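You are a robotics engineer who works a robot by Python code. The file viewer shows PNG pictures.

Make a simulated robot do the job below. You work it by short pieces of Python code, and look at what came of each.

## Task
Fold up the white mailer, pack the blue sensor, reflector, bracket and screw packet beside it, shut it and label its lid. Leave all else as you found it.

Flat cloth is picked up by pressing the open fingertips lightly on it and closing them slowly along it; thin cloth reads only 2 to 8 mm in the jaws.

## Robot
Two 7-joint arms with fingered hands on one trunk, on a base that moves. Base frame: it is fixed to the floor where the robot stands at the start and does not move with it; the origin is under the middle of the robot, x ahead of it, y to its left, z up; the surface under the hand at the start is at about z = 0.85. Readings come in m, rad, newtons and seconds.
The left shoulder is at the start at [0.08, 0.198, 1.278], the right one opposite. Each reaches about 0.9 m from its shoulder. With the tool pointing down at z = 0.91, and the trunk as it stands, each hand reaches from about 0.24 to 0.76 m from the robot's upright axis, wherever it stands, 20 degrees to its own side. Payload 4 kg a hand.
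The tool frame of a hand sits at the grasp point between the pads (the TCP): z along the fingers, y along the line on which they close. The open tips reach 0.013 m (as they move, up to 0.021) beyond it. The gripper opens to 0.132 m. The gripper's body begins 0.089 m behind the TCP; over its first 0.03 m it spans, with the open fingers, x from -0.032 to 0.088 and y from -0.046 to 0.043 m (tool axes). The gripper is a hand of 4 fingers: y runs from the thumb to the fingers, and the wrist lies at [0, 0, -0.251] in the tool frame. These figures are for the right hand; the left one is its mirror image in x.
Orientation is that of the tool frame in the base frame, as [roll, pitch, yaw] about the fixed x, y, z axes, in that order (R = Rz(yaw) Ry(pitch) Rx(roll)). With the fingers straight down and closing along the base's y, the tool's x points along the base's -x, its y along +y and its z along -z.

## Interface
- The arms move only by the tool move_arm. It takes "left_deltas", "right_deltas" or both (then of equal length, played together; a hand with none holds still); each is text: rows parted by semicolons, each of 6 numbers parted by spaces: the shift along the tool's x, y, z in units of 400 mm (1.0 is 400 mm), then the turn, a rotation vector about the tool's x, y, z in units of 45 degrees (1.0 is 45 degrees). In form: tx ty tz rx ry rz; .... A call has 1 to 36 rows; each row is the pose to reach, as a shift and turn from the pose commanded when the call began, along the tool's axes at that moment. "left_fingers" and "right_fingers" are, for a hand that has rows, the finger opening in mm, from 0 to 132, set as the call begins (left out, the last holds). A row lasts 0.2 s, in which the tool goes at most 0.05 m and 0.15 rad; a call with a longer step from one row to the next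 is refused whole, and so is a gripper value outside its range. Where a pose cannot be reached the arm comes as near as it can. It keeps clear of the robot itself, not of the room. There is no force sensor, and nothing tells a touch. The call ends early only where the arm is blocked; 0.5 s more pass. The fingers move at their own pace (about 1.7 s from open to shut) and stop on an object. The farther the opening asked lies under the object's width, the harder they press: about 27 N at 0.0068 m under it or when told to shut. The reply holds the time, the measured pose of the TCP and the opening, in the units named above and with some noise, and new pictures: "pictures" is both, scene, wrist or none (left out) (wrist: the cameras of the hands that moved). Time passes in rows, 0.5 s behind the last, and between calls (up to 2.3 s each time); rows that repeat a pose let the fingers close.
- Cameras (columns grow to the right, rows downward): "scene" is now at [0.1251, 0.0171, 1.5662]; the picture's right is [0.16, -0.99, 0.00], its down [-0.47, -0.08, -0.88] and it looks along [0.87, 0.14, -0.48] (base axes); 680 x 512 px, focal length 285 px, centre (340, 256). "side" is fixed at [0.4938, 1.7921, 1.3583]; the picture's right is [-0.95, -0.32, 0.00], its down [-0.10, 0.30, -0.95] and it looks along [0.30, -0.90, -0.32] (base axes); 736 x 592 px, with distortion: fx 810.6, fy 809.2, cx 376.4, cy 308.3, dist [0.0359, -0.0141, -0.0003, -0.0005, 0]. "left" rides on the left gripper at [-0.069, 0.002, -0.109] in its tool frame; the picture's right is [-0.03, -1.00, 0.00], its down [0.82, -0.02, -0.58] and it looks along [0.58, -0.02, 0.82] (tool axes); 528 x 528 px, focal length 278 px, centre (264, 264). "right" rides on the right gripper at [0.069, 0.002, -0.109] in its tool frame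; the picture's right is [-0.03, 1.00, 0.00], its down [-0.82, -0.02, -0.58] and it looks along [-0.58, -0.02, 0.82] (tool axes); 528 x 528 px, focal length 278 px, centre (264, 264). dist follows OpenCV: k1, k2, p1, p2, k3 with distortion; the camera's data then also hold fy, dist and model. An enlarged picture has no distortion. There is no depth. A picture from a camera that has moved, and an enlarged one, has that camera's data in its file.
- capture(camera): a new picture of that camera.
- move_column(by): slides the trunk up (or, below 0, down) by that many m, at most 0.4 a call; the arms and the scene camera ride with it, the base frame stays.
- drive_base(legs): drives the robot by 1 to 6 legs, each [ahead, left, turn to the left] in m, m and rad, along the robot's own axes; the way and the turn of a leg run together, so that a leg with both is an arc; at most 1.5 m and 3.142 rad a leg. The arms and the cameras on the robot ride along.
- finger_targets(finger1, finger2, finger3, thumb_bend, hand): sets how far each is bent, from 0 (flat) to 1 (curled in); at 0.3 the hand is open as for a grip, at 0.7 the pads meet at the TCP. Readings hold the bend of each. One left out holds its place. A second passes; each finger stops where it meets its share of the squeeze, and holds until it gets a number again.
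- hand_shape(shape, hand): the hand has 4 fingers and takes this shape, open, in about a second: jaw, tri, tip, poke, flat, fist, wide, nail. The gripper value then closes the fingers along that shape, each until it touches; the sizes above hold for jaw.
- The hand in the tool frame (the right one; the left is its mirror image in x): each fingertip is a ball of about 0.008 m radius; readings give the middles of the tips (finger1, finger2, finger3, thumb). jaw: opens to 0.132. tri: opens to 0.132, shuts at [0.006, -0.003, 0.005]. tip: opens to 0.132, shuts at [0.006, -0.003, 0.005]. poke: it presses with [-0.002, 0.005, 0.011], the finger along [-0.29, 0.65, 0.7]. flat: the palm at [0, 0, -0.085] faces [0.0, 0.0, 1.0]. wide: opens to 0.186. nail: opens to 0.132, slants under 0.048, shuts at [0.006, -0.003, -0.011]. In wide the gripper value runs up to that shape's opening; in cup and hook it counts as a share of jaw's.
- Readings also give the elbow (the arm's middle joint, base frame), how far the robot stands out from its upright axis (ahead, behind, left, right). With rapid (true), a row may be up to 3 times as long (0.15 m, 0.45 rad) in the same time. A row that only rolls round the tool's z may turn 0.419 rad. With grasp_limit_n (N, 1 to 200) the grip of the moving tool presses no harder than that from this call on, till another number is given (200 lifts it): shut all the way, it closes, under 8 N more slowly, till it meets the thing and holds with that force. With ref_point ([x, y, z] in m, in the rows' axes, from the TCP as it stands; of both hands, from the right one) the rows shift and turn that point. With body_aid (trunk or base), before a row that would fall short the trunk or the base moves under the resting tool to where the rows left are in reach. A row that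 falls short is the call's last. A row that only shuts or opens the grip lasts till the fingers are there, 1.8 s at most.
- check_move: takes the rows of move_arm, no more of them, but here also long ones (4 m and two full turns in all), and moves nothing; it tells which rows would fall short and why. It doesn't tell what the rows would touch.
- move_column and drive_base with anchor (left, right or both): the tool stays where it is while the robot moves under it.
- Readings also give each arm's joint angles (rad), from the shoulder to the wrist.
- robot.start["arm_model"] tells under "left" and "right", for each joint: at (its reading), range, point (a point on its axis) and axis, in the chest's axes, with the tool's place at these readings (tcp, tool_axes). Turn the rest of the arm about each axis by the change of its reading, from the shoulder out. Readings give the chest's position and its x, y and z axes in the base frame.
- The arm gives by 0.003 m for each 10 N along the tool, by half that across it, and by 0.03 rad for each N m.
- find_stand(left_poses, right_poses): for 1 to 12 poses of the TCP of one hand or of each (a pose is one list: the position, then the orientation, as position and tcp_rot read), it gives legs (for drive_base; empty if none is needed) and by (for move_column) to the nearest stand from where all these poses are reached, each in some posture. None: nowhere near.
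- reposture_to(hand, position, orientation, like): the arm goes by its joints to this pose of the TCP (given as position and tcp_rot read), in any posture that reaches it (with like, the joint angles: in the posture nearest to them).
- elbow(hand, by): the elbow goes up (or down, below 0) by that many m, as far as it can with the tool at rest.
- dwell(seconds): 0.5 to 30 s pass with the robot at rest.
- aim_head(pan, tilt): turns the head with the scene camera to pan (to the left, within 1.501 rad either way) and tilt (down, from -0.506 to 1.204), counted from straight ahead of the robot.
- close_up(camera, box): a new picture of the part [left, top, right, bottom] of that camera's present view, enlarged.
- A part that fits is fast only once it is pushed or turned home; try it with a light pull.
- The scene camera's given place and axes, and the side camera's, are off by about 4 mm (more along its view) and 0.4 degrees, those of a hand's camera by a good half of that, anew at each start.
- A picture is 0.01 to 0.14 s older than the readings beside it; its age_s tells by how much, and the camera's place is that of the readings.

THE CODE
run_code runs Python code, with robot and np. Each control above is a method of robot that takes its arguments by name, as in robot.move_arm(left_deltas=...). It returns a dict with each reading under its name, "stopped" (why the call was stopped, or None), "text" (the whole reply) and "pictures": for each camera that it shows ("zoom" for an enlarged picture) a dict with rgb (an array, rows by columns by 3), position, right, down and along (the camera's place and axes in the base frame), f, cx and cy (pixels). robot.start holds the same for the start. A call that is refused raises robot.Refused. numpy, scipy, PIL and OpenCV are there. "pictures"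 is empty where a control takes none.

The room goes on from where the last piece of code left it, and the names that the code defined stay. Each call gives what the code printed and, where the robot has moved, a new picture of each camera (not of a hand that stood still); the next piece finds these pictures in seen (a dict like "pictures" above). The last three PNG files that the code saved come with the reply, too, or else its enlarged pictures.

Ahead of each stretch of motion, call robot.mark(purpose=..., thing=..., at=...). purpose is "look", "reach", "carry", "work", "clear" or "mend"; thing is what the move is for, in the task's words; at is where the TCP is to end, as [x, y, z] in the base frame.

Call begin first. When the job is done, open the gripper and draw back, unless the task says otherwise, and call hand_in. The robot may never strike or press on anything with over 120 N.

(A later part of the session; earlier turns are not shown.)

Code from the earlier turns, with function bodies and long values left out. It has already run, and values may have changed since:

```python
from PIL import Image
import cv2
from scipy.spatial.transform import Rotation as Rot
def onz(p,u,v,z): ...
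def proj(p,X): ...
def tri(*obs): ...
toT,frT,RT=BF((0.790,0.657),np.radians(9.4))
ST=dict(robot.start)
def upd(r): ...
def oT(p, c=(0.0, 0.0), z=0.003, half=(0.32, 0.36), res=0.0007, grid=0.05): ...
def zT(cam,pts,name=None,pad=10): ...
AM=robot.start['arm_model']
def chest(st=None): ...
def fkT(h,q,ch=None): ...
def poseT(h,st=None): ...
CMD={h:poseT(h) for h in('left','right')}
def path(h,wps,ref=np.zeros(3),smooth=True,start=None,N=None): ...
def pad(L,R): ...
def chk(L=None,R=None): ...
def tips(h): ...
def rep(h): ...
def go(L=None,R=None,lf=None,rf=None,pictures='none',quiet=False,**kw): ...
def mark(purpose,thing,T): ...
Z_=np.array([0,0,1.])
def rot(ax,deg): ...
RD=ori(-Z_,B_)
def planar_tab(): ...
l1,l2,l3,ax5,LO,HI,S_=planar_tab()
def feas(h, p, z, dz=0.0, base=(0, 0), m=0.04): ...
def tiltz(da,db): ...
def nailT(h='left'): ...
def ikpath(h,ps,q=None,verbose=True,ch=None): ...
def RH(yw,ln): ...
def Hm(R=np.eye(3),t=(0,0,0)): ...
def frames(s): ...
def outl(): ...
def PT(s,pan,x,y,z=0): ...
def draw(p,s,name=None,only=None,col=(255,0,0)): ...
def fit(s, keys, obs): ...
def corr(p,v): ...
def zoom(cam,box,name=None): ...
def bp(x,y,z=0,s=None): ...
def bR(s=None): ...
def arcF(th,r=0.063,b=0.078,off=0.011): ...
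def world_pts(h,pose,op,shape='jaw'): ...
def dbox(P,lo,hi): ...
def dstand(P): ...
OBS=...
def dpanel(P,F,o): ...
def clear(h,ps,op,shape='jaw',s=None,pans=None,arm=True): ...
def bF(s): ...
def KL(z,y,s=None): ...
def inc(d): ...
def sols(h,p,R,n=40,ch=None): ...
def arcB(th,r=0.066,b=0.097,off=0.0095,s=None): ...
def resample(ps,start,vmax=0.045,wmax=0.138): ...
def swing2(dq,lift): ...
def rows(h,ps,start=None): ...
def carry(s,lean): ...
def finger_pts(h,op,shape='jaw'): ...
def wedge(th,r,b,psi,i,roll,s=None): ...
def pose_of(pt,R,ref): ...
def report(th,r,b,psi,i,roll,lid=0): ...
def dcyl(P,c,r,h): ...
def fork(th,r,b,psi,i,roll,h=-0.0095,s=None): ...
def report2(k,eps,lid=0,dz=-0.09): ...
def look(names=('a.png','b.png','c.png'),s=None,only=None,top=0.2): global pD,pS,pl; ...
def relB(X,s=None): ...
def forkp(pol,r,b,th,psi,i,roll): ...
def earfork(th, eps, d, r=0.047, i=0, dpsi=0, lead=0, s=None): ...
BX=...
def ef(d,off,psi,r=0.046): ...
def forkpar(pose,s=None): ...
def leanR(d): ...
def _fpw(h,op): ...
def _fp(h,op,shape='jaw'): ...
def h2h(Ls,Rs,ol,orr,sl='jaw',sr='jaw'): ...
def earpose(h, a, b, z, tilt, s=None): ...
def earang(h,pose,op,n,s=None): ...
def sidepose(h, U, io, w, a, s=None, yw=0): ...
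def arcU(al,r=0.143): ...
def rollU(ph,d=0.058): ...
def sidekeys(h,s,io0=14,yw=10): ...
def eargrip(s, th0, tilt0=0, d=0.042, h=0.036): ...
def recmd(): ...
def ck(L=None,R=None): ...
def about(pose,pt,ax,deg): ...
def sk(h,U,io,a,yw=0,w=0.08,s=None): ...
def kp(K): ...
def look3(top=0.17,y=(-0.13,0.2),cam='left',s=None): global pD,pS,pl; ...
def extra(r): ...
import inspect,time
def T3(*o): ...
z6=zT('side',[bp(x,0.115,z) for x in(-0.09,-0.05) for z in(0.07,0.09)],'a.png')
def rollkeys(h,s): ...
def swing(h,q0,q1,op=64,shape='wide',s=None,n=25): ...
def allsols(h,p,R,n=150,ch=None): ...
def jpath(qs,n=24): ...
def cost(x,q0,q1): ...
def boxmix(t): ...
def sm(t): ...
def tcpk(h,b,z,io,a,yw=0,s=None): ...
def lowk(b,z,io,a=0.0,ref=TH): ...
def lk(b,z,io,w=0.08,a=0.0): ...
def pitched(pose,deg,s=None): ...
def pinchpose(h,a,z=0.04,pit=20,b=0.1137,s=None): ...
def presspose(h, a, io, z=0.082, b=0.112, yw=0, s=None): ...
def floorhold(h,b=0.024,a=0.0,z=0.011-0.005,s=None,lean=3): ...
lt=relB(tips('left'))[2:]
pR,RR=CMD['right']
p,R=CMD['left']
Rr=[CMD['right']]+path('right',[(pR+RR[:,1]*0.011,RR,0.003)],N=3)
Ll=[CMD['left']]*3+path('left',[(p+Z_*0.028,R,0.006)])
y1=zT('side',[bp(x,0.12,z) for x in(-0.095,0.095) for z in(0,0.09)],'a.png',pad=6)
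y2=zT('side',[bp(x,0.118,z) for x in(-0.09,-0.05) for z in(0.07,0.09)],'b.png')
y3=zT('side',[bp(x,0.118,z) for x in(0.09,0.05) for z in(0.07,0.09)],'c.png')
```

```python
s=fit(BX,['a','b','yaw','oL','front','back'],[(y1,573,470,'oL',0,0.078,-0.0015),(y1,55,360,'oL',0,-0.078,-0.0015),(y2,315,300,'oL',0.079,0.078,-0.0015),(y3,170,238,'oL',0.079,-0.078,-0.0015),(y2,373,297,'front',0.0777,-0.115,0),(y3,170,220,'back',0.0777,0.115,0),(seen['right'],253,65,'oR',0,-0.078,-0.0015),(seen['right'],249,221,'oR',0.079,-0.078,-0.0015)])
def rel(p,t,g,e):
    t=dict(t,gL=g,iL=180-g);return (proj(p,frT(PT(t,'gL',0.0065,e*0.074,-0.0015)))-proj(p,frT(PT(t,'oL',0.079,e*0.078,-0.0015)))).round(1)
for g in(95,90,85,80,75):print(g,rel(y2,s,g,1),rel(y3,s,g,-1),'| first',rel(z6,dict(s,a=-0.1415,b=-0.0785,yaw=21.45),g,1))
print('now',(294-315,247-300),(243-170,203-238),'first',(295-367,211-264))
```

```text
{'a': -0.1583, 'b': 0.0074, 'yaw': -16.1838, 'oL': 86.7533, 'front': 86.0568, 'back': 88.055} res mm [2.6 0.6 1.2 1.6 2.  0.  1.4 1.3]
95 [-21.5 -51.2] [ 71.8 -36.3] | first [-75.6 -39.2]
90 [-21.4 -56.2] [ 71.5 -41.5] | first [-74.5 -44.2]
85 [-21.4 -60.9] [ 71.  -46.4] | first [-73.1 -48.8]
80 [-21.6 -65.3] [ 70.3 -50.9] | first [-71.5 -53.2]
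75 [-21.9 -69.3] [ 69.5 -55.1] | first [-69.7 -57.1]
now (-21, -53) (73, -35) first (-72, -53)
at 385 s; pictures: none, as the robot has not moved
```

```python
BX.update(s);BX.update(gL=93,iL=90,oR=88,gR=92,iR=90)
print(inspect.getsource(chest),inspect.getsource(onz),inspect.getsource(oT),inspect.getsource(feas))
q1=zT('side',[(a,b,z) for a in(0.13,0.42) for b in(-0.82,-0.58) for z in(0,0.04)],'a.png')
q2=zT('scene',[(a,b,z) for a in(0.2,0.42) for b in(-0.7,-0.22) for z in(0,0.09)],'b.png')
q3=zT('side',[(a,b,z) for a in(0.2,0.40) for b in(-0.5,-0.22) for z in(0,0.09)],'c.png')
```

```text
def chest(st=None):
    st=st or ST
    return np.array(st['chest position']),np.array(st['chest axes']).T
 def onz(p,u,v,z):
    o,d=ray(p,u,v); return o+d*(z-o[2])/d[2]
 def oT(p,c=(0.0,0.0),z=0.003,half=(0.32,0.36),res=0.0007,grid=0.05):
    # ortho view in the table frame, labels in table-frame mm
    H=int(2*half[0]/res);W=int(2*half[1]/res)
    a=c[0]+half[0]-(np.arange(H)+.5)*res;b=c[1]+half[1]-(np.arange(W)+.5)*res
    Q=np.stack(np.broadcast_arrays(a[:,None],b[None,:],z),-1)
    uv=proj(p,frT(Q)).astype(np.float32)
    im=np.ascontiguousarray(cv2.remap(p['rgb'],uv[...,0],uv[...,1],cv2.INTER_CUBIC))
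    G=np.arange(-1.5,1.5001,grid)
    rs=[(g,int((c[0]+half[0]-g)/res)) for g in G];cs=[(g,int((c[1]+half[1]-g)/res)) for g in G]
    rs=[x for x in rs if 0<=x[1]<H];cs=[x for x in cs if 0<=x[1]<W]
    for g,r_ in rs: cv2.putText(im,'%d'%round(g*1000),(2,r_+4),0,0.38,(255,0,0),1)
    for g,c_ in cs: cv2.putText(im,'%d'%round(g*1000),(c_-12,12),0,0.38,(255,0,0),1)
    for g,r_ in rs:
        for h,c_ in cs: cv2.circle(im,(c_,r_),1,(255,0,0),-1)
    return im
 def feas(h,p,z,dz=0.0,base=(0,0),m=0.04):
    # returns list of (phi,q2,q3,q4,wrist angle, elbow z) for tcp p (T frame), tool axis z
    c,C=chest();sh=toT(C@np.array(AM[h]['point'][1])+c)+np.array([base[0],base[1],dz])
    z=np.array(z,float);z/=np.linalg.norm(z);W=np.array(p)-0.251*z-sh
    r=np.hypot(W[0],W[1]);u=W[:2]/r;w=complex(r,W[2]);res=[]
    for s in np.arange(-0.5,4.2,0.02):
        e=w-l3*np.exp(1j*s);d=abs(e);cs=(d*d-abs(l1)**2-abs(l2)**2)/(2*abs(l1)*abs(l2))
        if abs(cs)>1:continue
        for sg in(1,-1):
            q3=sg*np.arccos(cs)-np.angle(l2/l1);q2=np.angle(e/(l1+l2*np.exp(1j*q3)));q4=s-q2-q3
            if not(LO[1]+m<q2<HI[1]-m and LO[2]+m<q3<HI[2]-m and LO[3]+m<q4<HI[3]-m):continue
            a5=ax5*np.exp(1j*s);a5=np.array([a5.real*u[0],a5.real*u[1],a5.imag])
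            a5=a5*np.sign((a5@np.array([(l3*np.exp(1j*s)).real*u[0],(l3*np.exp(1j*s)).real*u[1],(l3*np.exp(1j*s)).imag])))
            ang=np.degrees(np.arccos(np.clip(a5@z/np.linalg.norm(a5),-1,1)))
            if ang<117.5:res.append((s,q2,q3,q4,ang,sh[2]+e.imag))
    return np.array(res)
at 385 s; pictures: a.png, b.png, c.png
```

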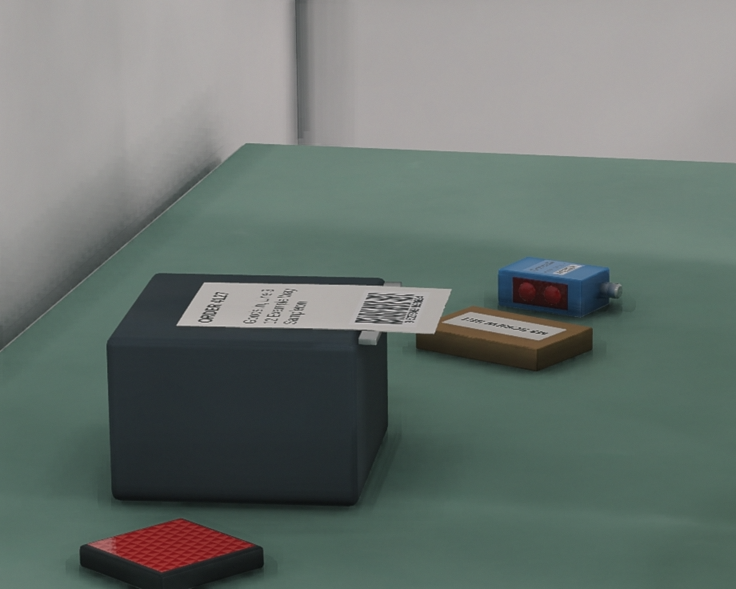

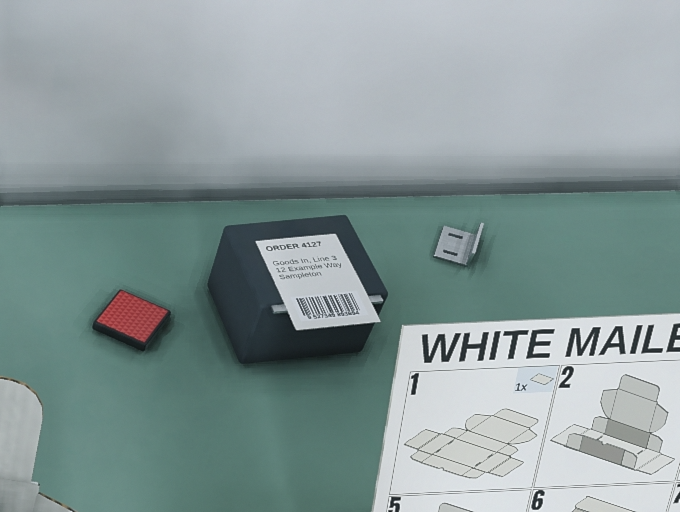

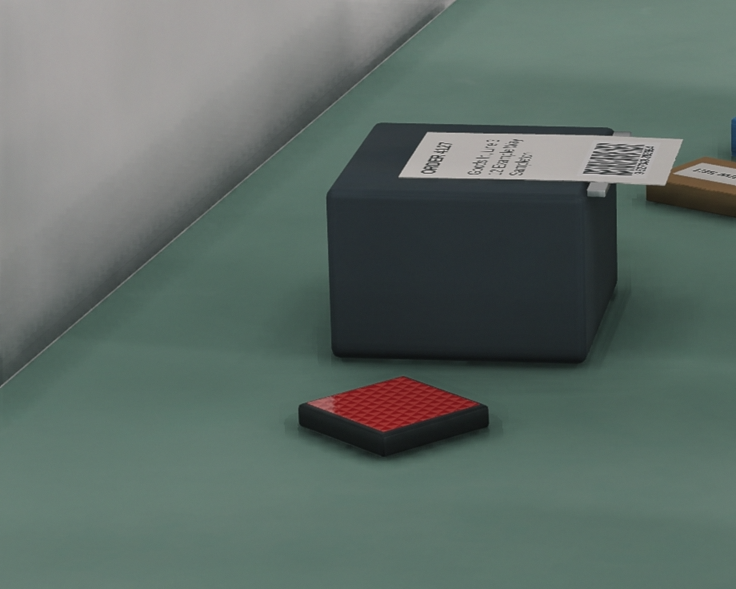

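```python
def TT(*o):
    X,e=tri(*o);return toT(X)
def OZ(p,u,v,z):return toT(onz(p,u,v,0.85+z))
lab=np.array([TT((q2,256,240),(q3,399,177)),TT((q2,336,234),(q3,427,133)),TT((q2,380,322),(q3,683,140)),TT((q2,296,330),(q3,665,185))]);print('label',lab.round(4),np.linalg.norm(lab-np.roll(lab,1,0),axis=1).round(4))
ref=np.array([TT((q2,119,289),(q3,299,405)),TT((q2,171,311),(q3,405,376)),TT((q2,145,345),(q3,489,406)),TT((q2,93,322),(q3,385,433))]);print('refl',ref.round(4),np.linalg.norm(ref-np.roll(ref,1,0),axis=1).round(4))
print('disp',[OZ(q3,333,355,0).round(3),OZ(q3,585,361,0).round(3),OZ(q3,617,285,0).round(3),OZ(q2,240,364,0).round(3),OZ(q2,358,353,0).round(3)])
print('bracket',[OZ(q2,u,v,0.002).round(3) for u,v in((444,226),(434,256),(467,264),(476,234))])
print('packet',[OZ(q1,u,v,0).round(3) for u,v in((417,350),(537,370),(592,349))])
print('sensor',[OZ(q1,u,v,0).round(3) for u,v in((499,304),(580,318),(608,301))])
```

```text
label [[ 0.2991 -0.3903  0.0757]
 [ 0.3054 -0.4666  0.0749]
 [ 0.1917 -0.4748  0.0746]
 [ 0.1857 -0.3995  0.0746]] [0.1138 0.0765 0.1141 0.0755]
refl [[ 0.3131 -0.2773  0.0094]
 [ 0.2806 -0.3219  0.0094]
 [ 0.2376 -0.2893  0.0094]
 [ 0.269  -0.2451  0.0106]] [0.0546 0.0552 0.054  0.0542]
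disp [array([ 0.327, -0.376,  0.   ]), array([ 0.219, -0.385,  0.   ]), array([ 0.228, -0.499,  0.   ]), array([ 0.217, -0.376,  0.   ]), array([ 0.225, -0.49 ,  0.   ])]
bracket [array([ 0.393, -0.625,  0.002]), array([ 0.349, -0.601,  0.002]), array([ 0.336, -0.63 ,  0.002]), array([ 0.379, -0.653,  0.002])]
packet [array([ 0.241, -0.641,  0.   ]), array([ 0.175, -0.614,  0.   ]), array([ 0.154, -0.658,  0.   ])]
sensor [array([ 0.216, -0.739,  0.   ]), array([ 0.169, -0.717,  0.   ]), array([ 0.16 , -0.754,  0.   ])]
at 385 s; pictures: none, as the robot has not moved
```

```python
print(l1,l2,l3,abs(l1),abs(l2),abs(l3),ax5)
YAW_T=np.arctan2(RT[1,0],RT[0,0])
def chest_at(a,b,hd,dz=0.0):
    c,C=chest();W=frT([a,b,0]);return np.array([W[0],W[1],c[2]+dz]),rot(Z_,np.degrees(YAW_T)+hd)
def armpts(h,q,ch=None):
    p,R,J=fkT(h,q,ch);W=J[5]
    P=[J[1]+(J[2]-J[1])*t for t in(.5,1)]+[J[2]+(J[3]-J[2])*t for t in(.5,1)]+[J[3]+(J[4]-J[3])*t for t in(.5,1)]+[J[4]+(W-J[4])*t for t in(.15,.3,.45,.6,.8,1)]
    return np.array(P),np.array([.06,.07,.055,.068,.055,.05,.045,.045,.045,.045,.048,.058])
def planar(h,W,ch,m=0.03):
    c,C=ch;sh=toT(C@np.array(AM[h]['point'][1])+c);D=W-sh;r=np.hypot(*D[:2]);u=D[:2]/r;w=complex(r,D[2]);res=[]
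    for s in np.arange(-0.5,4.2,0.02):
        e=w-l3*np.exp(1j*s);d=abs(e);cs=(d*d-abs(l1)**2-abs(l2)**2)/(2*abs(l1)*abs(l2))
        if abs(cs)>1:continue
        for sg in(1,-1):
            q3=sg*np.arccos(cs)-np.angle(l2/l1);q2=np.angle(e/(l1+l2*np.exp(1j*q3)));q4=s-q2-q3
            if LO[1]+m<q2<HI[1]-m and LO[2]+m<q3<HI[2]-m and LO[3]+m<q4<HI[3]-m:
                hd=np.arctan2(*(RT.T@C[:,0])[[1,0]]);res.append([hd-np.arctan2(u[1],u[0]),q2,q3,q4,0,0,0])
    return np.array(res),np.linalg.norm(D)
for nm,P in(('packet',(0.197,-0.65,0.012)),('sensor',(0.188,-0.747,0.014)),('bracket',(0.364,-0.627,0.018)),('reflector',(0.275,-0.283,0.012))):
  for tilt in(0,12,24):
    out=[]
    for sa in(-0.40,-0.36,-0.32,-0.28,-0.24,-0.20):
        ch=chest_at(sa-0.077,-0.45,0,0.015);W=np.array(P)+0.251*np.array([np.sin(np.radians(tilt)),0,np.cos(np.radians(tilt))])
        Qs,D=planar('right',W,ch)
        if len(Qs)==0:out.append('  --  ');continue
        cl=[(OBS['stand'](armpts('right',q,ch)[0])-armpts('right',q,ch)[1]).min() for q in Qs[::2]]
        out.append('%d..%d(%.2f)'%(min(cl)*1000,max(cl)*1000,D))
    print(nm,tilt,out)
```

```text
(0.00039662451421378087-0.16798020089235732j) (0.03650046631286978-0.16781397786444424j) (-0.03519147677198388-0.3054611691051672j) 0.16798066913440368 0.17173763480304813 0.3074816512712403 (0.0026341925345871103-0.9999949258019768j)
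packet 0 ['  --  ', '-2..26(0.64)', '-29..12(0.60)', '-41..4(0.57)', '-46..4(0.54)', '-49..8(0.50)']
packet 12 ['  --  ', '  --  ', '  --  ', '-9..26(0.62)', '-36..18(0.58)', '-49..18(0.55)']
packet 24 ['  --  ', '  --  ', '  --  ', '  --  ', '13..60(0.63)', '-32..45(0.60)']
sensor 0 ['  --  ', '-5..55(0.64)', '-34..8(0.60)', '-36..5(0.57)', '-47..5(0.54)', '-49..9(0.51)']
sensor 12 ['  --  ', '  --  ', '  --  ', '-16..24(0.62)', '-31..16(0.58)', '-45..17(0.55)']
sensor 24 ['  --  ', '  --  ', '  --  ', '  --  ', '9..59(0.63)', '-24..39(0.60)']
bracket 0 ['  --  ', '  --  ', '  --  ', '  --  ', '  --  ', '67..146(0.64)']
bracket 12 ['  --  ', '  --  ', '  --  ', '  --  ', '  --  ', '  --  ']
bracket 24 ['  --  ', '  --  ', '  --  ', '  --  ', '  --  ', '  --  ']
reflector 0 ['  --  ', '  --  ', '  --  ', '  --  ', '  --  ', '  --  ']
reflector 12 ['  --  ', '  --  ', '  --  ', '  --  ', '  --  ', '  --  ']
reflector 24 ['  --  ', '  --  ', '  --  ', '  --  ', '  --  ', '  --  ']
at 385 s; pictures: none, as the robot has not moved
```

```python
def wpose(p,R):return [float(v) for v in np.r_[frT(p),Rot.from_matrix(RT@R).as_euler('xyz')]]
def after(legs):
    x,y,h=ST['robot x, y, heading']
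    for f,l,t in legs:
        a=h+t/2;k=1 if abs(t)<1e-4 else np.sin(t/2)/(t/2);x+=k*(f*np.cos(a)-l*np.sin(a));y+=k*(f*np.sin(a)+l*np.cos(a));h+=t
    return toT([x,y,0.85])[:2].round(3),round(np.degrees(h-YAW_T),1)
for P in((0.364,-0.627,0.018),(0.43,-0.6,0.018),(0.197,-0.65,0.012)):
    for h in('left','right'):
        try:
            r=robot.find_stand(**{h+'_poses':[wpose(np.array(P),RD)]});print(P,h,r['text'].split('\n')[0][:200],r.get('legs'),r.get('by'),after(r['legs']) if r.get('legs') is not None else None)
        except Exception as e:print(P,h,e)
print([OZ(seen['side'],u,v,-0.85).round(2) for u,v in((590,462),(730,475))])
PARTS=dict(packet=(0.197,-0.65,0.011),sensor=(0.188,-0.747,0.013),bracket=(0.364,-0.627,0.02),reflector=(0.275,-0.283,0.01))
for ra in(-0.40,-0.37):
  for hd in(-30,-45,-60):
    for rb in(-0.40,-0.44,-0.48,-0.52):
        ch=chest_at(ra,rb,hd,0.015);out=[]
        for nm,P in PARTS.items():
            Qs,D=planar('left',np.array(P)+Z_*0.251,ch)
            if len(Qs)==0:out.append('%s --(%.2f)'%(nm[:3],D));continue
            cl=[(OBS['stand'](armpts('left',q,ch)[0])-armpts('left',q,ch)[1]).min() for q in Qs[::3]]
            out.append('%s %d..%d(%.2f)'%(nm[:3],min(cl)*1000,max(cl)*1000,D))
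        print(ra,rb,hd,out)
```

```text
(0.364, -0.627, 0.018) left legs: [[0.45, -0.675, 0.0]] [[0.45, -0.675, 0.0]] -0.2 (array([-0.189, -0.677]), np.float64(-0.2))
(0.364, -0.627, 0.018) right legs: [[0.45, -0.3, 0.0]] [[0.45, -0.3, 0.0]] -0.1 (array([-0.187, -0.302]), np.float64(-0.2))
(0.43, -0.6, 0.018) left legs: [[0.375, -0.675, 0.0], [0.0, 0.0, -0.524]] [[0.375, -0.675, 0.0], [0.0, 0.0, -0.524]] -0.3 (array([-0.264, -0.677]), np.float64(-30.2))
(0.43, -0.6, 0.018) right legs: [[0.45, -0.375, 0.0]] [[0.45, -0.375, 0.0]] -0.3 (array([-0.188, -0.377]), np.float64(-0.2))
(0.197, -0.65, 0.012) left legs: [[0.45, -0.45, 0.0]] [[0.45, -0.45, 0.0]] -0.2 (array([-0.188, -0.452]), np.float64(-0.2))
(0.197, -0.65, 0.012) right legs: [[0.3, -0.3, 0.0]] [[0.3, -0.3, 0.0]] -0.1 (array([-0.337, -0.302]), np.float64(-0.2))
[array([-0.42, -1.35, -0.85]), array([-0.86, -1.33, -0.85])]
-0.4 -0.4 -30 ['pac --(0.66)', 'sen --(0.71)', 'bra --(0.76)', 'ref -43..-37(0.60)']
-0.4 -0.44 -30 ['pac 19..64(0.63)', 'sen --(0.68)', 'bra --(0.74)', 'ref -52..-52(0.60)']
-0.4 -0.48 -30 ['pac -16..36(0.61)', 'sen --(0.66)', 'bra --(0.73)', 'ref -1..-1(0.60)']
-0.4 -0.52 -30 ['pac -31..12(0.59)', 'sen 30..75(0.64)', 'bra --(0.71)', 'ref 48..57(0.61)']
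-0.4 -0.4 -45 ['pac -33..7(0.61)', 'sen --(0.66)', 'bra --(0.72)', 'ref 140..152(0.58)']
-0.4 -0.44 -45 ['pac -38..-10(0.59)', 'sen 8..74(0.64)', 'bra --(0.70)', 'ref 153..192(0.58)']
-0.4 -0.48 -45 ['pac -44..-26(0.57)', 'sen -23..13(0.61)', 'bra --(0.69)', 'ref 166..197(0.59)']
-0.4 -0.52 -45 ['pac -21..-16(0.55)', 'sen -34..-2(0.59)', 'bra --(0.67)', 'ref 195..205(0.60)']
-0.4 -0.4 -60 ['pac 83..85(0.57)', 'sen 34..43(0.62)', 'bra --(0.68)', 'ref 184..201(0.57)']
-0.4 -0.44 -60 ['pac 100..120(0.55)', 'sen 58..73(0.60)', 'bra --(0.67)', 'ref 191..213(0.58)']
-0.4 -0.48 -60 ['pac 110..151(0.54)', 'sen 81..100(0.57)', 'bra --(0.66)', 'ref 202..239(0.59)']
-0.4 -0.52 -60 ['pac 111..172(0.52)', 'sen 94..126(0.55)', 'bra --(0.65)', 'ref 217..265(0.60)']
-0.37 -0.4 -30 ['pac 36..91(0.64)', 'sen --(0.69)', 'bra --(0.74)', 'ref -44..-26(0.57)']
-0.37 -0.44 -30 ['pac -7..60(0.61)', 'sen --(0.67)', 'bra --(0.72)', 'ref -50..-50(0.57)']
-0.37 -0.48 -30 ['pac -22..37(0.59)', 'sen 53..135(0.64)', 'bra --(0.70)', 'ref -29..-29(0.58)']
-0.37 -0.52 -30 ['pac -42..18(0.57)', 'sen -4..66(0.62)', 'bra --(0.69)', 'ref 25..31(0.58)']
-0.37 -0.4 -45 ['pac -35..9(0.59)', 'sen 60..91(0.64)', 'bra --(0.69)', 'ref 100..125(0.55)']
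-0.37 -0.44 -45 ['pac -41..-1(0.57)', 'sen 5..42(0.62)', 'bra --(0.68)', 'ref 121..161(0.56)']
-0.37 -0.48 -45 ['pac -43..-15(0.55)', 'sen -32..15(0.59)', 'bra --(0.66)', 'ref 127..164(0.56)']
-0.37 -0.52 -45 ['pac -42..-34(0.53)', 'sen -47..4(0.57)', 'bra --(0.65)', 'ref 144..169(0.57)']
-0.37 -0.4 -60 ['pac 38..38(0.55)', 'sen -9..1(0.60)', 'bra --(0.66)', 'ref 144..158(0.54)']
-0.37 -0.44 -60 ['pac 70..74(0.53)', 'sen 17..29(0.58)', 'bra 171..186(0.65)', 'ref 149..169(0.55)']
-0.37 -0.48 -60 ['pac 74..109(0.52)', 'sen 40..60(0.55)', 'bra 171..197(0.63)', 'ref 156..188(0.56)']
-0.37 -0.52 -60 ['pac 80..138(0.50)', 'sen 58..87(0.53)', 'bra 170..190(0.62)', 'ref 169..193(0.58)']
at 385 s; pictures: scene, side
```

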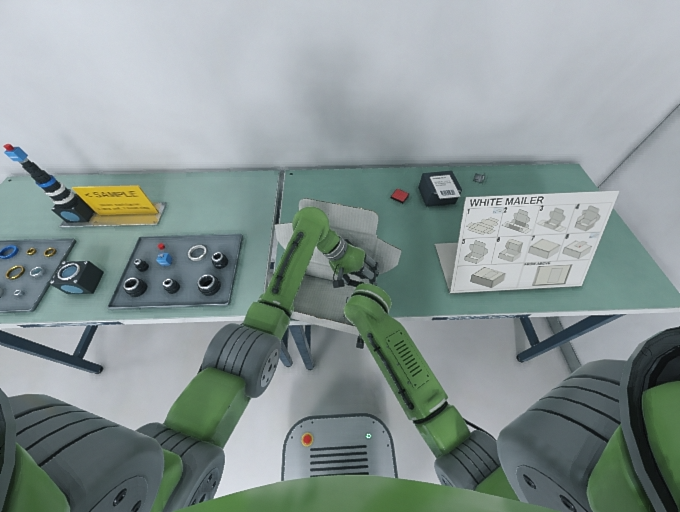

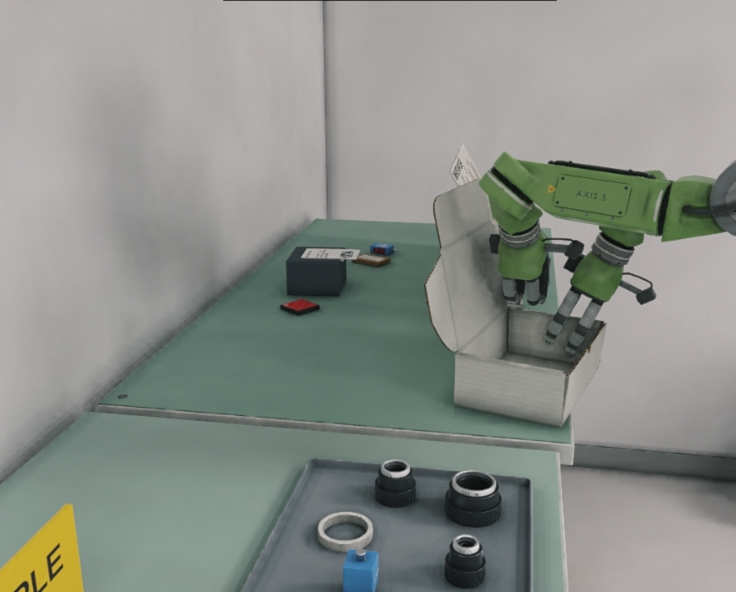

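```python
_pl=planar
def planar(h,W,ch,m=0.03):
    Q,D=_pl(h,W,ch,m)
    if h=='left' and len(Q):Q[:,0]*=-1
    return Q,D
for P in((0.36,0.2,0.03),(0.36,0.0,0.03),(0.36,0.4,0.03),(0.6,-0.3,0.3),(0.52,-0.3,0.03)):
    for h in('left','right'):
        try:
            r=robot.find_stand(**{h+'_poses':[wpose(np.array(P),RD)]});print(P,h,r.get('legs'),r.get('by'),after(r['legs']) if r.get('legs') is not None else None)
        except Exception as e:print(P,h,e)
for ra in(-0.40,-0.34):
  for hd in(-20,-40):
    for rb in(-0.36,-0.40,-0.44,-0.48,-0.52):
        ch=chest_at(ra,rb,hd,0.015);out=[]
        for nm,P in PARTS.items():
            Qs,D=planar('left',np.array(P)+Z_*0.251,ch)
            if len(Qs)==0:out.append('%s --(%.2f)'%(nm[:3],D));continue
            cl=[(OBS['stand'](armpts('left',q,ch)[0])-armpts('left',q,ch)[1]).min() for q in Qs[::3]]
            out.append('%s %d..%d(%.2f)'%(nm[:3],min(cl)*1000,max(cl)*1000,D))
        print(ra,rb,hd,out)
```

```text
(0.36, 0.2, 0.03) left [[0.45, -0.3, 0.0]] -0.2 (array([-0.187, -0.302]), np.float64(-0.2))
(0.36, 0.2, 0.03) right [[0.45, 0.6, 0.0]] -0.2 (array([-0.185,  0.598]), np.float64(-0.2))
(0.36, 0.0, 0.03) left [[0.45, -0.3, 0.0]] -0.1 (array([-0.187, -0.302]), np.float64(-0.2))
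(0.36, 0.0, 0.03) right [[0.3, -0.15, 0.0], [0.0, 0.0, 1.047]] -0.2 (array([-0.337, -0.152]), np.float64(59.8))
(0.36, 0.4, 0.03) left [[0.3, 0.525, 0.0], [0.0, 0.0, -1.047]] -0.2 (array([-0.335,  0.523]), np.float64(-60.2))
(0.36, 0.4, 0.03) right [[0.45, 0.6, 0.0]] -0.1 (array([-0.185,  0.598]), np.float64(-0.2))
(0.6, -0.3, 0.3) left None None None
(0.6, -0.3, 0.3) right None None None
(0.52, -0.3, 0.03) left [[0.375, -0.45, 0.0], [0.0, 0.0, -0.524]] -0.3 (array([-0.263, -0.452]), np.float64(-30.2))
(0.52, -0.3, 0.03) right [[0.375, -0.225, 0.0], [0.0, 0.0, 0.524]] -0.3 (array([-0.262, -0.227]), np.float64(29.8))
-0.4 -0.36 -20 ['pac --(0.71)', 'sen --(0.77)', 'bra --(0.81)', 'ref 69..92(0.63)']
-0.4 -0.4 -20 ['pac --(0.69)', 'sen --(0.74)', 'bra --(0.79)', 'ref 53..82(0.62)']
-0.4 -0.44 -20 ['pac --(0.66)', 'sen --(0.72)', 'bra --(0.78)', 'ref 38..73(0.62)']
-0.4 -0.48 -20 ['pac 17..53(0.64)', 'sen --(0.69)', 'bra --(0.76)', 'ref 25..65(0.62)']
-0.4 -0.52 -20 ['pac -20..23(0.62)', 'sen --(0.67)', 'bra --(0.74)', 'ref 15..58(0.63)']
-0.4 -0.36 -40 ['pac --(0.65)', 'sen --(0.70)', 'bra --(0.75)', 'ref 29..68(0.58)']
-0.4 -0.4 -40 ['pac -7..30(0.62)', 'sen --(0.68)', 'bra --(0.73)', 'ref 8..56(0.58)']
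-0.4 -0.44 -40 ['pac -21..19(0.60)', 'sen --(0.65)', 'bra --(0.71)', 'ref -10..46(0.58)']
-0.4 -0.48 -40 ['pac -31..12(0.58)', 'sen -3..30(0.63)', 'bra --(0.70)', 'ref -15..41(0.59)']
-0.4 -0.52 -40 ['pac -39..5(0.57)', 'sen -24..19(0.61)', 'bra --(0.69)', 'ref -14..45(0.60)']
-0.34 -0.36 -20 ['pac --(0.68)', 'sen --(0.74)', 'bra --(0.77)', 'ref 60..88(0.58)']
-0.34 -0.4 -20 ['pac --(0.65)', 'sen --(0.71)', 'bra --(0.75)', 'ref 37..74(0.57)']
-0.34 -0.44 -20 ['pac 2..33(0.62)', 'sen --(0.68)', 'bra --(0.73)', 'ref 14..61(0.57)']
-0.34 -0.48 -20 ['pac -21..21(0.60)', 'sen --(0.65)', 'bra --(0.71)', 'ref -7..50(0.57)']
-0.34 -0.52 -20 ['pac -33..14(0.58)', 'sen 0..32(0.63)', 'bra --(0.69)', 'ref -20..42(0.58)']
-0.34 -0.36 -40 ['pac -11..37(0.61)', 'sen --(0.67)', 'bra --(0.70)', 'ref 27..69(0.53)']
-0.34 -0.4 -40 ['pac -39..25(0.59)', 'sen 34..70(0.64)', 'bra --(0.68)', 'ref 2..55(0.53)']
-0.34 -0.44 -40 ['pac -54..16(0.56)', 'sen -10..36(0.62)', 'bra --(0.67)', 'ref -20..45(0.54)']
-0.34 -0.48 -40 ['pac -47..12(0.54)', 'sen -23..24(0.59)', 'bra --(0.65)', 'ref -38..35(0.54)']
-0.34 -0.52 -40 ['pac -43..11(0.52)', 'sen -44..16(0.57)', 'bra 63..115(0.64)', 'ref -44..35(0.55)']
at 385 s; pictures: scene, side
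```

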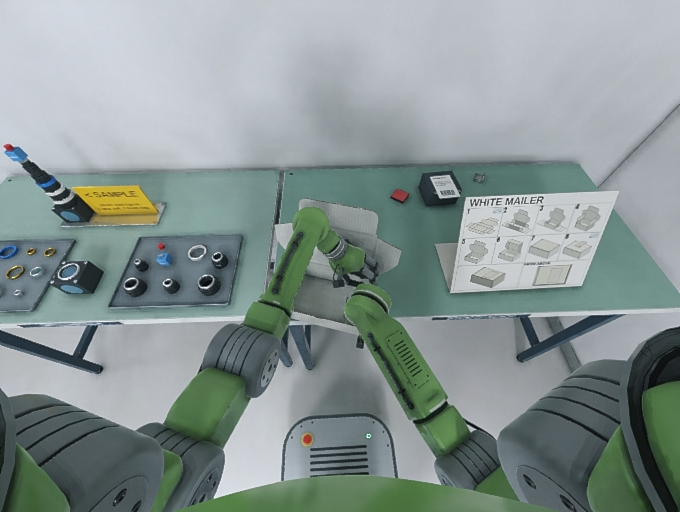

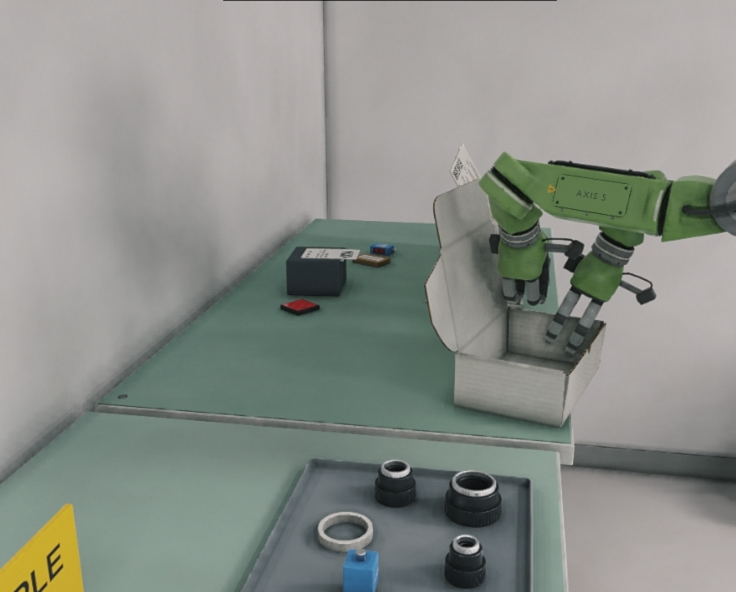

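```python
best=[]
for hd in(0,-15,-30):
  ra=-0.225-0.07*abs(hd)/30
  for rb in np.arange(-0.26,-0.50,-0.04):
    for dz in(0.015,-0.05):
        ch=chest_at(ra,rb,hd,dz);out=[];ok=[]
        for nm,P in PARTS.items():
            Qs,D=planar('left',np.array(P)+Z_*0.251,ch)
            if len(Qs)==0:out.append('%s --(%.2f)'%(nm[:3],D));continue
            cl=[]
            for q in Qs[::4]:
                A,r=armpts('left',q,ch);cl.append((OBS['stand'](A)-r).min())
            out.append('%s %d..%d(%.2f)'%(nm[:3],min(cl)*1000,max(cl)*1000,D))
        sh=toT(ch[1]@np.array(AM['left']['point'][1])+ch[0])
        print(round(ra,3),round(rb,2),hd,dz,sh.round(2),out)
```

```text
-0.225 -0.26 0 0.015 [-0.15 -0.06  0.57] ['pac --(0.75)', 'sen --(0.82)', 'bra --(0.82)', 'ref 137..145(0.57)']
-0.225 -0.26 0 -0.05 [-0.15 -0.06  0.51] ['pac --(0.72)', 'sen --(0.80)', 'bra --(0.80)', 'ref 137..141(0.54)']
-0.225 -0.3 0 0.015 [-0.15 -0.1   0.57] ['pac --(0.72)', 'sen --(0.79)', 'bra --(0.79)', 'ref 119..129(0.56)']
-0.225 -0.3 0 -0.05 [-0.15 -0.1   0.51] ['pac --(0.69)', 'sen --(0.77)', 'bra --(0.77)', 'ref 119..122(0.52)']
-0.225 -0.34 0 0.015 [-0.15 -0.14  0.57] ['pac --(0.69)', 'sen --(0.76)', 'bra --(0.77)', 'ref 98..113(0.54)']
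-0.225 -0.34 0 -0.05 [-0.15 -0.14  0.51] ['pac --(0.66)', 'sen --(0.73)', 'bra --(0.74)', 'ref 98..106(0.51)']
-0.225 -0.38 0 0.015 [-0.15 -0.18  0.57] ['pac --(0.66)', 'sen --(0.72)', 'bra --(0.74)', 'ref 75..99(0.54)']
-0.225 -0.38 0 -0.05 [-0.15 -0.18  0.51] ['pac -6..34(0.63)', 'sen --(0.70)', 'bra --(0.72)', 'ref 72..85(0.50)']
-0.225 -0.42 0 0.015 [-0.15 -0.22  0.57] ['pac 21..49(0.63)', 'sen --(0.69)', 'bra --(0.72)', 'ref 49..84(0.53)']
-0.225 -0.42 0 -0.05 [-0.15 -0.22  0.51] ['pac -50..16(0.60)', 'sen --(0.67)', 'bra --(0.69)', 'ref 45..64(0.49)']
-0.225 -0.46 0 0.015 [-0.15 -0.26  0.57] ['pac -15..34(0.60)', 'sen --(0.66)', 'bra --(0.70)', 'ref 22..67(0.53)']
-0.225 -0.46 0 -0.05 [-0.15 -0.26  0.51] ['pac -65..3(0.57)', 'sen 6..66(0.64)', 'bra --(0.67)', 'ref 16..44(0.49)']
-0.26 -0.26 -15 0.015 [-0.14 -0.09  0.57] ['pac --(0.72)', 'sen --(0.79)', 'bra --(0.79)', 'ref 128..136(0.55)']
-0.26 -0.26 -15 -0.05 [-0.14 -0.09  0.51] ['pac --(0.70)', 'sen --(0.77)', 'bra --(0.77)', 'ref 128..133(0.52)']
-0.26 -0.3 -15 0.015 [-0.14 -0.13  0.57] ['pac --(0.69)', 'sen --(0.76)', 'bra --(0.77)', 'ref 108..120(0.54)']
-0.26 -0.3 -15 -0.05 [-0.14 -0.13  0.51] ['pac --(0.66)', 'sen --(0.74)', 'bra --(0.74)', 'ref 108..114(0.50)']
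-0.26 -0.34 -15 0.015 [-0.14 -0.17  0.57] ['pac --(0.66)', 'sen --(0.73)', 'bra --(0.74)', 'ref 85..106(0.53)']
-0.26 -0.34 -15 -0.05 [-0.14 -0.17  0.51] ['pac 1..43(0.63)', 'sen --(0.70)', 'bra --(0.72)', 'ref 83..94(0.49)']
-0.26 -0.38 -15 0.015 [-0.14 -0.21  0.57] ['pac 24..53(0.63)', 'sen --(0.70)', 'bra --(0.72)', 'ref 59..90(0.52)']
-0.26 -0.38 -15 -0.05 [-0.14 -0.21  0.51] ['pac -49..20(0.60)', 'sen --(0.67)', 'bra --(0.69)', 'ref 55..70(0.48)']
-0.26 -0.42 -15 0.015 [-0.14 -0.25  0.57] ['pac -13..38(0.61)', 'sen --(0.67)', 'bra --(0.69)', 'ref 32..73(0.52)']
-0.26 -0.42 -15 -0.05 [-0.14 -0.25  0.51] ['pac -62..6(0.57)', 'sen 20..62(0.64)', 'bra --(0.67)', 'ref 26..48(0.48)']
-0.26 -0.46 -15 0.015 [-0.14 -0.29  0.57] ['pac -38..29(0.58)', 'sen 35..83(0.64)', 'bra --(0.67)', 'ref 4..58(0.52)']
-0.26 -0.46 -15 -0.05 [-0.14 -0.29  0.51] ['pac -66..-2(0.55)', 'sen -47..20(0.61)', 'bra 104..104(0.65)', 'ref -2..28(0.48)']
-0.295 -0.26 -30 0.015 [-0.13 -0.13  0.57] ['pac --(0.69)', 'sen --(0.76)', 'bra --(0.76)', 'ref 110..123(0.54)']
-0.295 -0.26 -30 -0.05 [-0.13 -0.13  0.51] ['pac --(0.66)', 'sen --(0.74)', 'bra --(0.74)', 'ref 110..115(0.50)']
-0.295 -0.3 -30 0.015 [-0.13 -0.17  0.57] ['pac --(0.66)', 'sen --(0.73)', 'bra --(0.74)', 'ref 87..107(0.52)']
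-0.295 -0.3 -30 -0.05 [-0.13 -0.17  0.51] ['pac -3..39(0.63)', 'sen --(0.70)', 'bra --(0.71)', 'ref 85..96(0.49)']
-0.295 -0.34 -30 0.015 [-0.13 -0.21  0.57] ['pac 26..54(0.63)', 'sen --(0.70)', 'bra --(0.71)', 'ref 61..91(0.52)']
-0.295 -0.34 -30 -0.05 [-0.13 -0.21  0.51] ['pac -48..21(0.60)', 'sen --(0.67)', 'bra --(0.69)', 'ref 57..72(0.48)']
-0.295 -0.38 -30 0.015 [-0.13 -0.25  0.57] ['pac -13..39(0.60)', 'sen --(0.67)', 'bra --(0.69)', 'ref 33..74(0.51)']
-0.295 -0.38 -30 -0.05 [-0.13 -0.25  0.51] ['pac -61..7(0.57)', 'sen 15..67(0.64)', 'bra --(0.67)', 'ref 28..47(0.48)']
-0.295 -0.42 -30 0.015 [-0.13 -0.29  0.57] ['pac -39..30(0.58)', 'sen 37..84(0.64)', 'bra --(0.67)', 'ref 5..58(0.51)']
-0.295 -0.42 -30 -0.05 [-0.13 -0.29  0.51] ['pac -67..-1(0.55)', 'sen -46..21(0.61)', 'bra 84..118(0.64)', 'ref -1..26(0.48)']
-0.295 -0.46 -30 0.015 [-0.13 -0.33  0.57] ['pac -47..21(0.55)', 'sen -11..38(0.61)', 'bra --(0.65)', 'ref -20..46(0.51)']
-0.295 -0.46 -30 -0.05 [-0.13 -0.33  0.51] ['pac -65..-5(0.52)', 'sen -59..7(0.58)', 'bra 40..58(0.62)', 'ref -31..7(0.48)']
at 385 s; pictures: none, as the robot has not moved
```

```python
pf=zoom('side',[420,120,736,374]);im=np.ascontiguousarray(pf['rgb'].copy())
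for h in('left',):
    A,r=armpts(h,ST[h+'_joint angles'])
    for P,rr in zip(A,r):
        W=frT(P);uv=proj(pf,W);cv2.circle(im,tuple(int(v) for v in uv),int(rr*pf['f']/((W-pf['position'])@pf['along'])),(255,0,0),1)
Image.fromarray(im).save('a.png')
ps=robot.capture(camera='scene')['pictures']['scene'];im=np.ascontiguousarray(ps['rgb'].copy())
for h in('left','right'):
    A,r=armpts(h,ST[h+'_joint angles'])
    for P,rr in zip(A,r):
        W=frT(P);uv=proj(ps,W);cv2.circle(im,tuple(int(v) for v in uv),int(rr*ps['f']/((W-ps['position'])@ps['along'])),(255,0,0),1)
Image.fromarray(im).save('b.png')
q4=zT('side',[(a,b,z) for a in(-0.05,0.06) for b in(-0.78,-0.35) for z in(0.2,0.28)],'c.png');print(proj(q4,frT(np.array([(0.007,-0.357,0.264),(0.007,-0.78,0.264)]))),proj(ps,frT(np.array([(0.007,-0.357,0.264),(0.007,-0.78,0.264)]))))
```

```text
[[318.7199 285.1236]
 [414.0815 104.339 ]] [[461.3276 195.4745]
 [615.9147 189.6112]]
at 385 s; pictures: a.png, b.png, c.png
```

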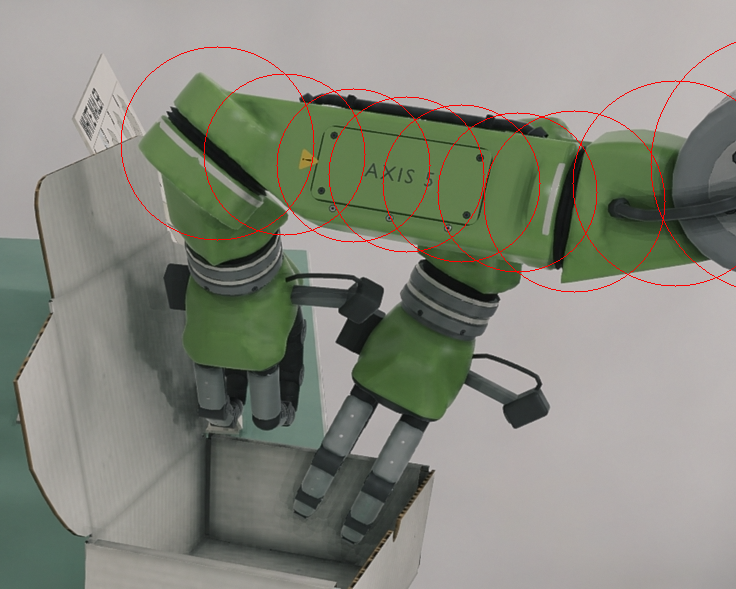

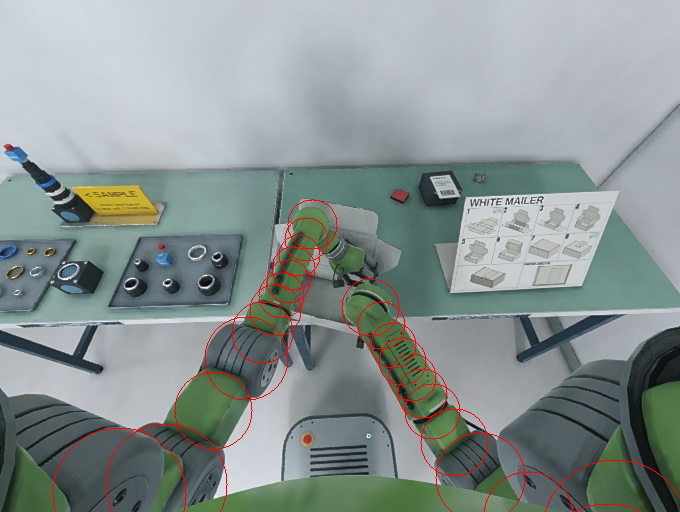

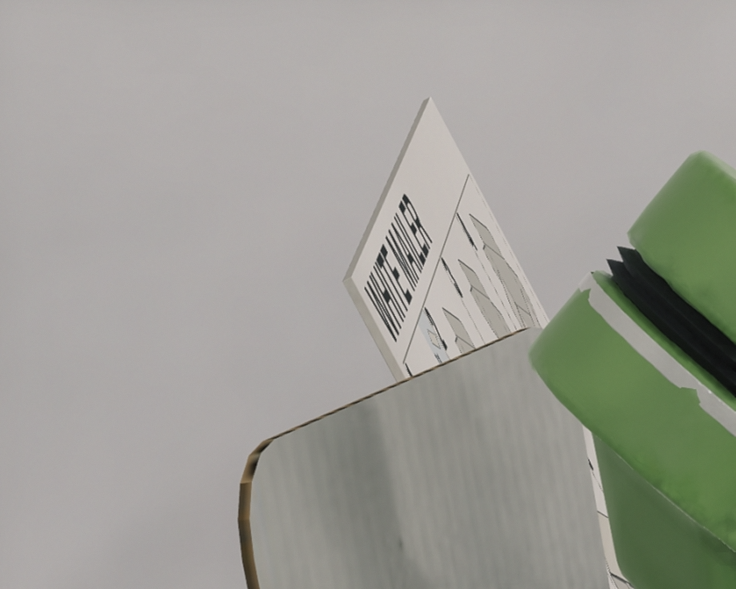

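```python
print(TT((q4,350,277),(ps,465,197)).round(4),TT((q4,431,97),(ps,618,191)).round(4))
def dstand(P):
    u=np.array([0.151,0.267]);Ln=np.linalg.norm(u);u/=Ln;q=P[:,[0,2]]-[-0.151,0];t=np.clip(q@u,0,Ln)
    d=np.linalg.norm(q-t[:,None]*u,axis=1);db=np.maximum(np.maximum(-0.785-P[:,1],P[:,1]+0.354),0)
    return np.minimum(np.hypot(d,db)-0.003,np.minimum(dbox(P,(-0.15,-0.76,0),(0.052,-0.355,0.006)),dbox(P,(-0.03,-0.75,0),(0.035,-0.385,0.18))))
OBS['stand']=dstand
def dobox(P,c,yaw,half):
    Q=(P-np.array(c))@rot(Z_,yaw);return dbox(Q,-np.array(half),np.array(half))
OBS['disp']=lambda P:np.minimum(dobox(P,(0.277,-0.437,0.0375),4.5,(0.055,0.058,0.0375)),dobox(P,(0.245,-0.433,0.075),4.5,(0.057,0.038,0.001)))
OBS['wall']=lambda P:0.46-P[:,0]
def Rdown(h,xdir):
    # hand pointing down, camera on the side opposite to xdir (degrees in T)
    return rot(Z_,xdir)@(RD if h=='right' else rot(Z_,180)@RD)
print(Rdown('left',0).round(1),Rdown('right',0).round(1))
B5=dict(BX);B5.update(a=0.06,b=0.04,yaw=0)
mid=relB(poseT('right')[0]);print('right tcp in box',mid,relB(tips('right')))
pR,RR=CMD['right'];relp=relB(pR);relR=bR().T@RR
def boxmix(t,A,B):
    s=dict(A);s.update({k:A[k]+(B[k]-A[k])*t for k in('a','b','yaw')});return s
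hovL=(np.array([-0.15,0.27,0.35]),Rdown('left',-16))
p0,R0=CMD['left']
Ll=path('left',[(p0+bR()@[-0.015,0.06,0.04],R0,0.03),(bp(-0.02,0.1,0.23),Rot.from_matrix([R0,hovL[1]]).mean().as_matrix(),0.045),(*hovL,0.045)])
n0=7;n=14;Ss=[BX]*n0+[boxmix(sm((i+1)/n),BX,B5) for i in range(n)]
Rr=[CMD['right']]*n0+[(bp(*relp,s)+Z_*0.001,bR(s)@relR) for s in Ss[n0:]]
Lp=Ll+[Ll[-1]]*(len(Rr)-len(Ll))
clear('left',Lp,0.04,s=Ss);clear('right',Rr,0.01);h2h(Ll,Rr,0.02,0.02);ck(Ll,Rr)
```

```text
[-0.0013 -0.3637  0.2658] [ 0.0004 -0.7801  0.2662]
[[ 1. -0.  0.]
 [-0. -1.  0.]
 [ 0.  0. -1.]] [[-1.  0.  0.]
 [ 0.  1.  0.]
 [ 0.  0. -1.]]
right tcp in box [-0.0207 -0.1161  0.045 ] [[-0.0365 -0.0932  0.0342]
 [-0.0033 -0.0924  0.0474]
 [-0.0021 -0.1386  0.0476]
 [-0.0351 -0.1397  0.0336]]
left ik err 0.0608 {'back': '26@0', 'lid': '22@0', 'tuck': '28@0', 'fR': '28@0'}
right ik err 0.0002 {'table': '25@0'}
hand to hand 22 @ 0
21 rows: left hand would fall short: row 8, 9, 10, 11, 12, 13, 14, 15, 16, 17, 18, 19, 20, 21 (row 8: joint 3, 6 at its end (1 is at the shoulder); short by 0.03 m and 0.052 rad; no clear posture reaches the last pose from here; it does with the base -0.1 m ahead and 0.0 to the left; it does with the tool turned by [0.332, -0.401, 0.0] r
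at 385 s; pictures: scene, side
```

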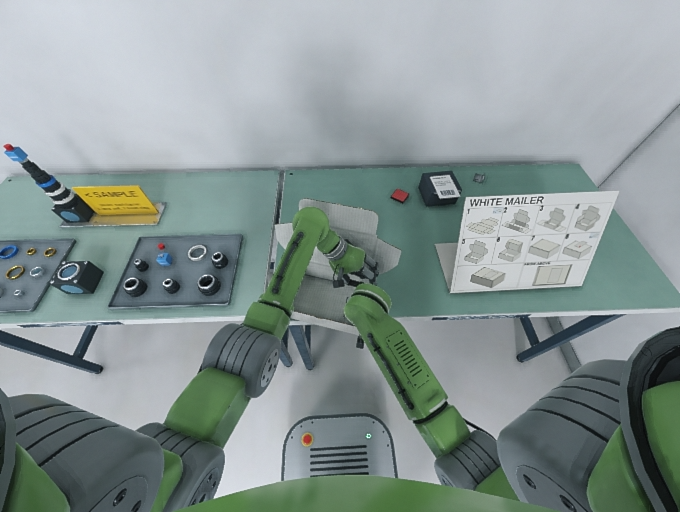

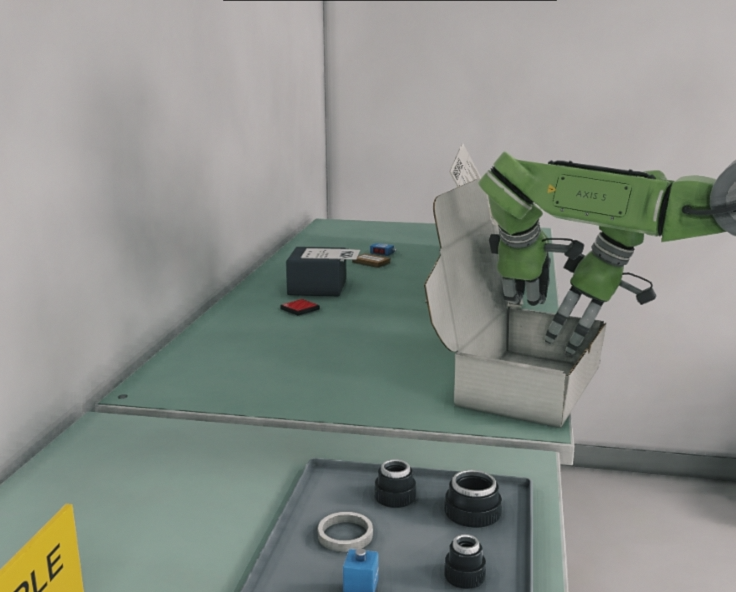

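```python
B6=dict(BX);B6.update(a=0.12,b=0.04,yaw=20)
B5=dict(B6);B5['a']-=0.12
hovL=(np.array([-0.185,0.30,0.15]),Rdown('left',-14))
Ll=path('left',[(p0+bR()@[-0.012,0.06,0.035],R0,0.03),(bp(-0.03,0.12,0.165),Rot.from_matrix([R0,hovL[1]]).mean().as_matrix(),0.045),(*hovL,0.04)])
n0=7;n=12;Ss=[BX]*n0+[boxmix(sm((i+1)/n),BX,B5) for i in range(n)]
Rr=[CMD['right']]*n0+[(bp(*relp,s)+Z_*0.001,bR(s)@relR) for s in Ss[n0:]]
Lp=Ll+[Ll[-1]]*(len(Rr)-len(Ll))
clear('left',Lp,0.07,s=Ss);Q=clear('right',Rr,0.01);print(Q[-1].round(2));h2h(Ll,Rr,0.05,0.02);ck(Ll,Rr)
# carry paths at the packing place
ch1=chest_at(-0.274,-0.374,-20,0.015)
for P in((0.25,-0.246,0.15),(0.275,-0.283,0.01),(0.2,-0.2,0.12),(0.15,-0.08,0.12),(0.105,0.035,0.11),(0.085,0.09,0.015),(0.125,-0.02,0.015)):
    print(P,sols('left',np.array(P),Rdown('left',0),ch=ch1,n=15)[:3])
```

```text
left ik err 0.0001 {'back': '20@0', 'lid': '19@0', 'tuck': '26@0', 'fR': '28@0'}
right ik err 0.0001 {'table': '25@0'}
[-0.19  0.28  0.51  0.81  0.5  -1.45 -1.37  0.  ]
hand to hand 21 @ 0
19 rows: every row is in reach
(0.25, -0.246, 0.15) [array([ 0.27, -0.52,  1.55,  0.74,  0.79, -2.23, -0.7 ]), array([ 0.27, -0.54,  1.62,  0.66,  2.38,  2.18,  0.88])]
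(0.275, -0.283, 0.01) [array([ 0.19, -0.24,  1.29,  0.32,  0.49, -1.64, -0.92]), array([ 0.19, -0.24,  1.32,  0.26,  2.66,  1.61,  1.25])]
(0.2, -0.2, 0.12) [array([ 0.4 , -0.8 ,  1.64,  0.85,  0.71, -2.08, -0.91]), array([ 0.4 , -0.76,  1.54,  0.95,  2.4 ,  2.15,  0.77])]
(0.15, -0.08, 0.12) [array([ 0.8 , -0.52,  0.94,  1.53,  1.03, -2.56, -0.99]), array([ 0.8 , -0.7 ,  1.26,  1.29,  2.27,  2.35,  0.25])]
(0.105, 0.035, 0.11) [array([ 1.16, -0.73,  1.62,  0.77,  0.68, -2.03, -1.7 ]), array([ 1.16, -0.73,  1.62,  0.77,  2.46,  2.04,  0.08])]
(0.085, 0.09, 0.015) [array([ 1.3 , -0.14,  0.51,  1.33,  0.71, -2.09, -1.81]), array([ 1.3 , -0.41,  1.17,  0.74,  2.57,  1.82,  0.05])]
(0.125, -0.02, 0.015) [array([ 1.  , -0.74,  1.53,  0.59,  0.5 , -1.66, -1.72]), array([ 1.  , -0.59,  1.1 ,  1.05,  2.53,  1.9 ,  0.31])]
at 385 s; pictures: scene, side
```

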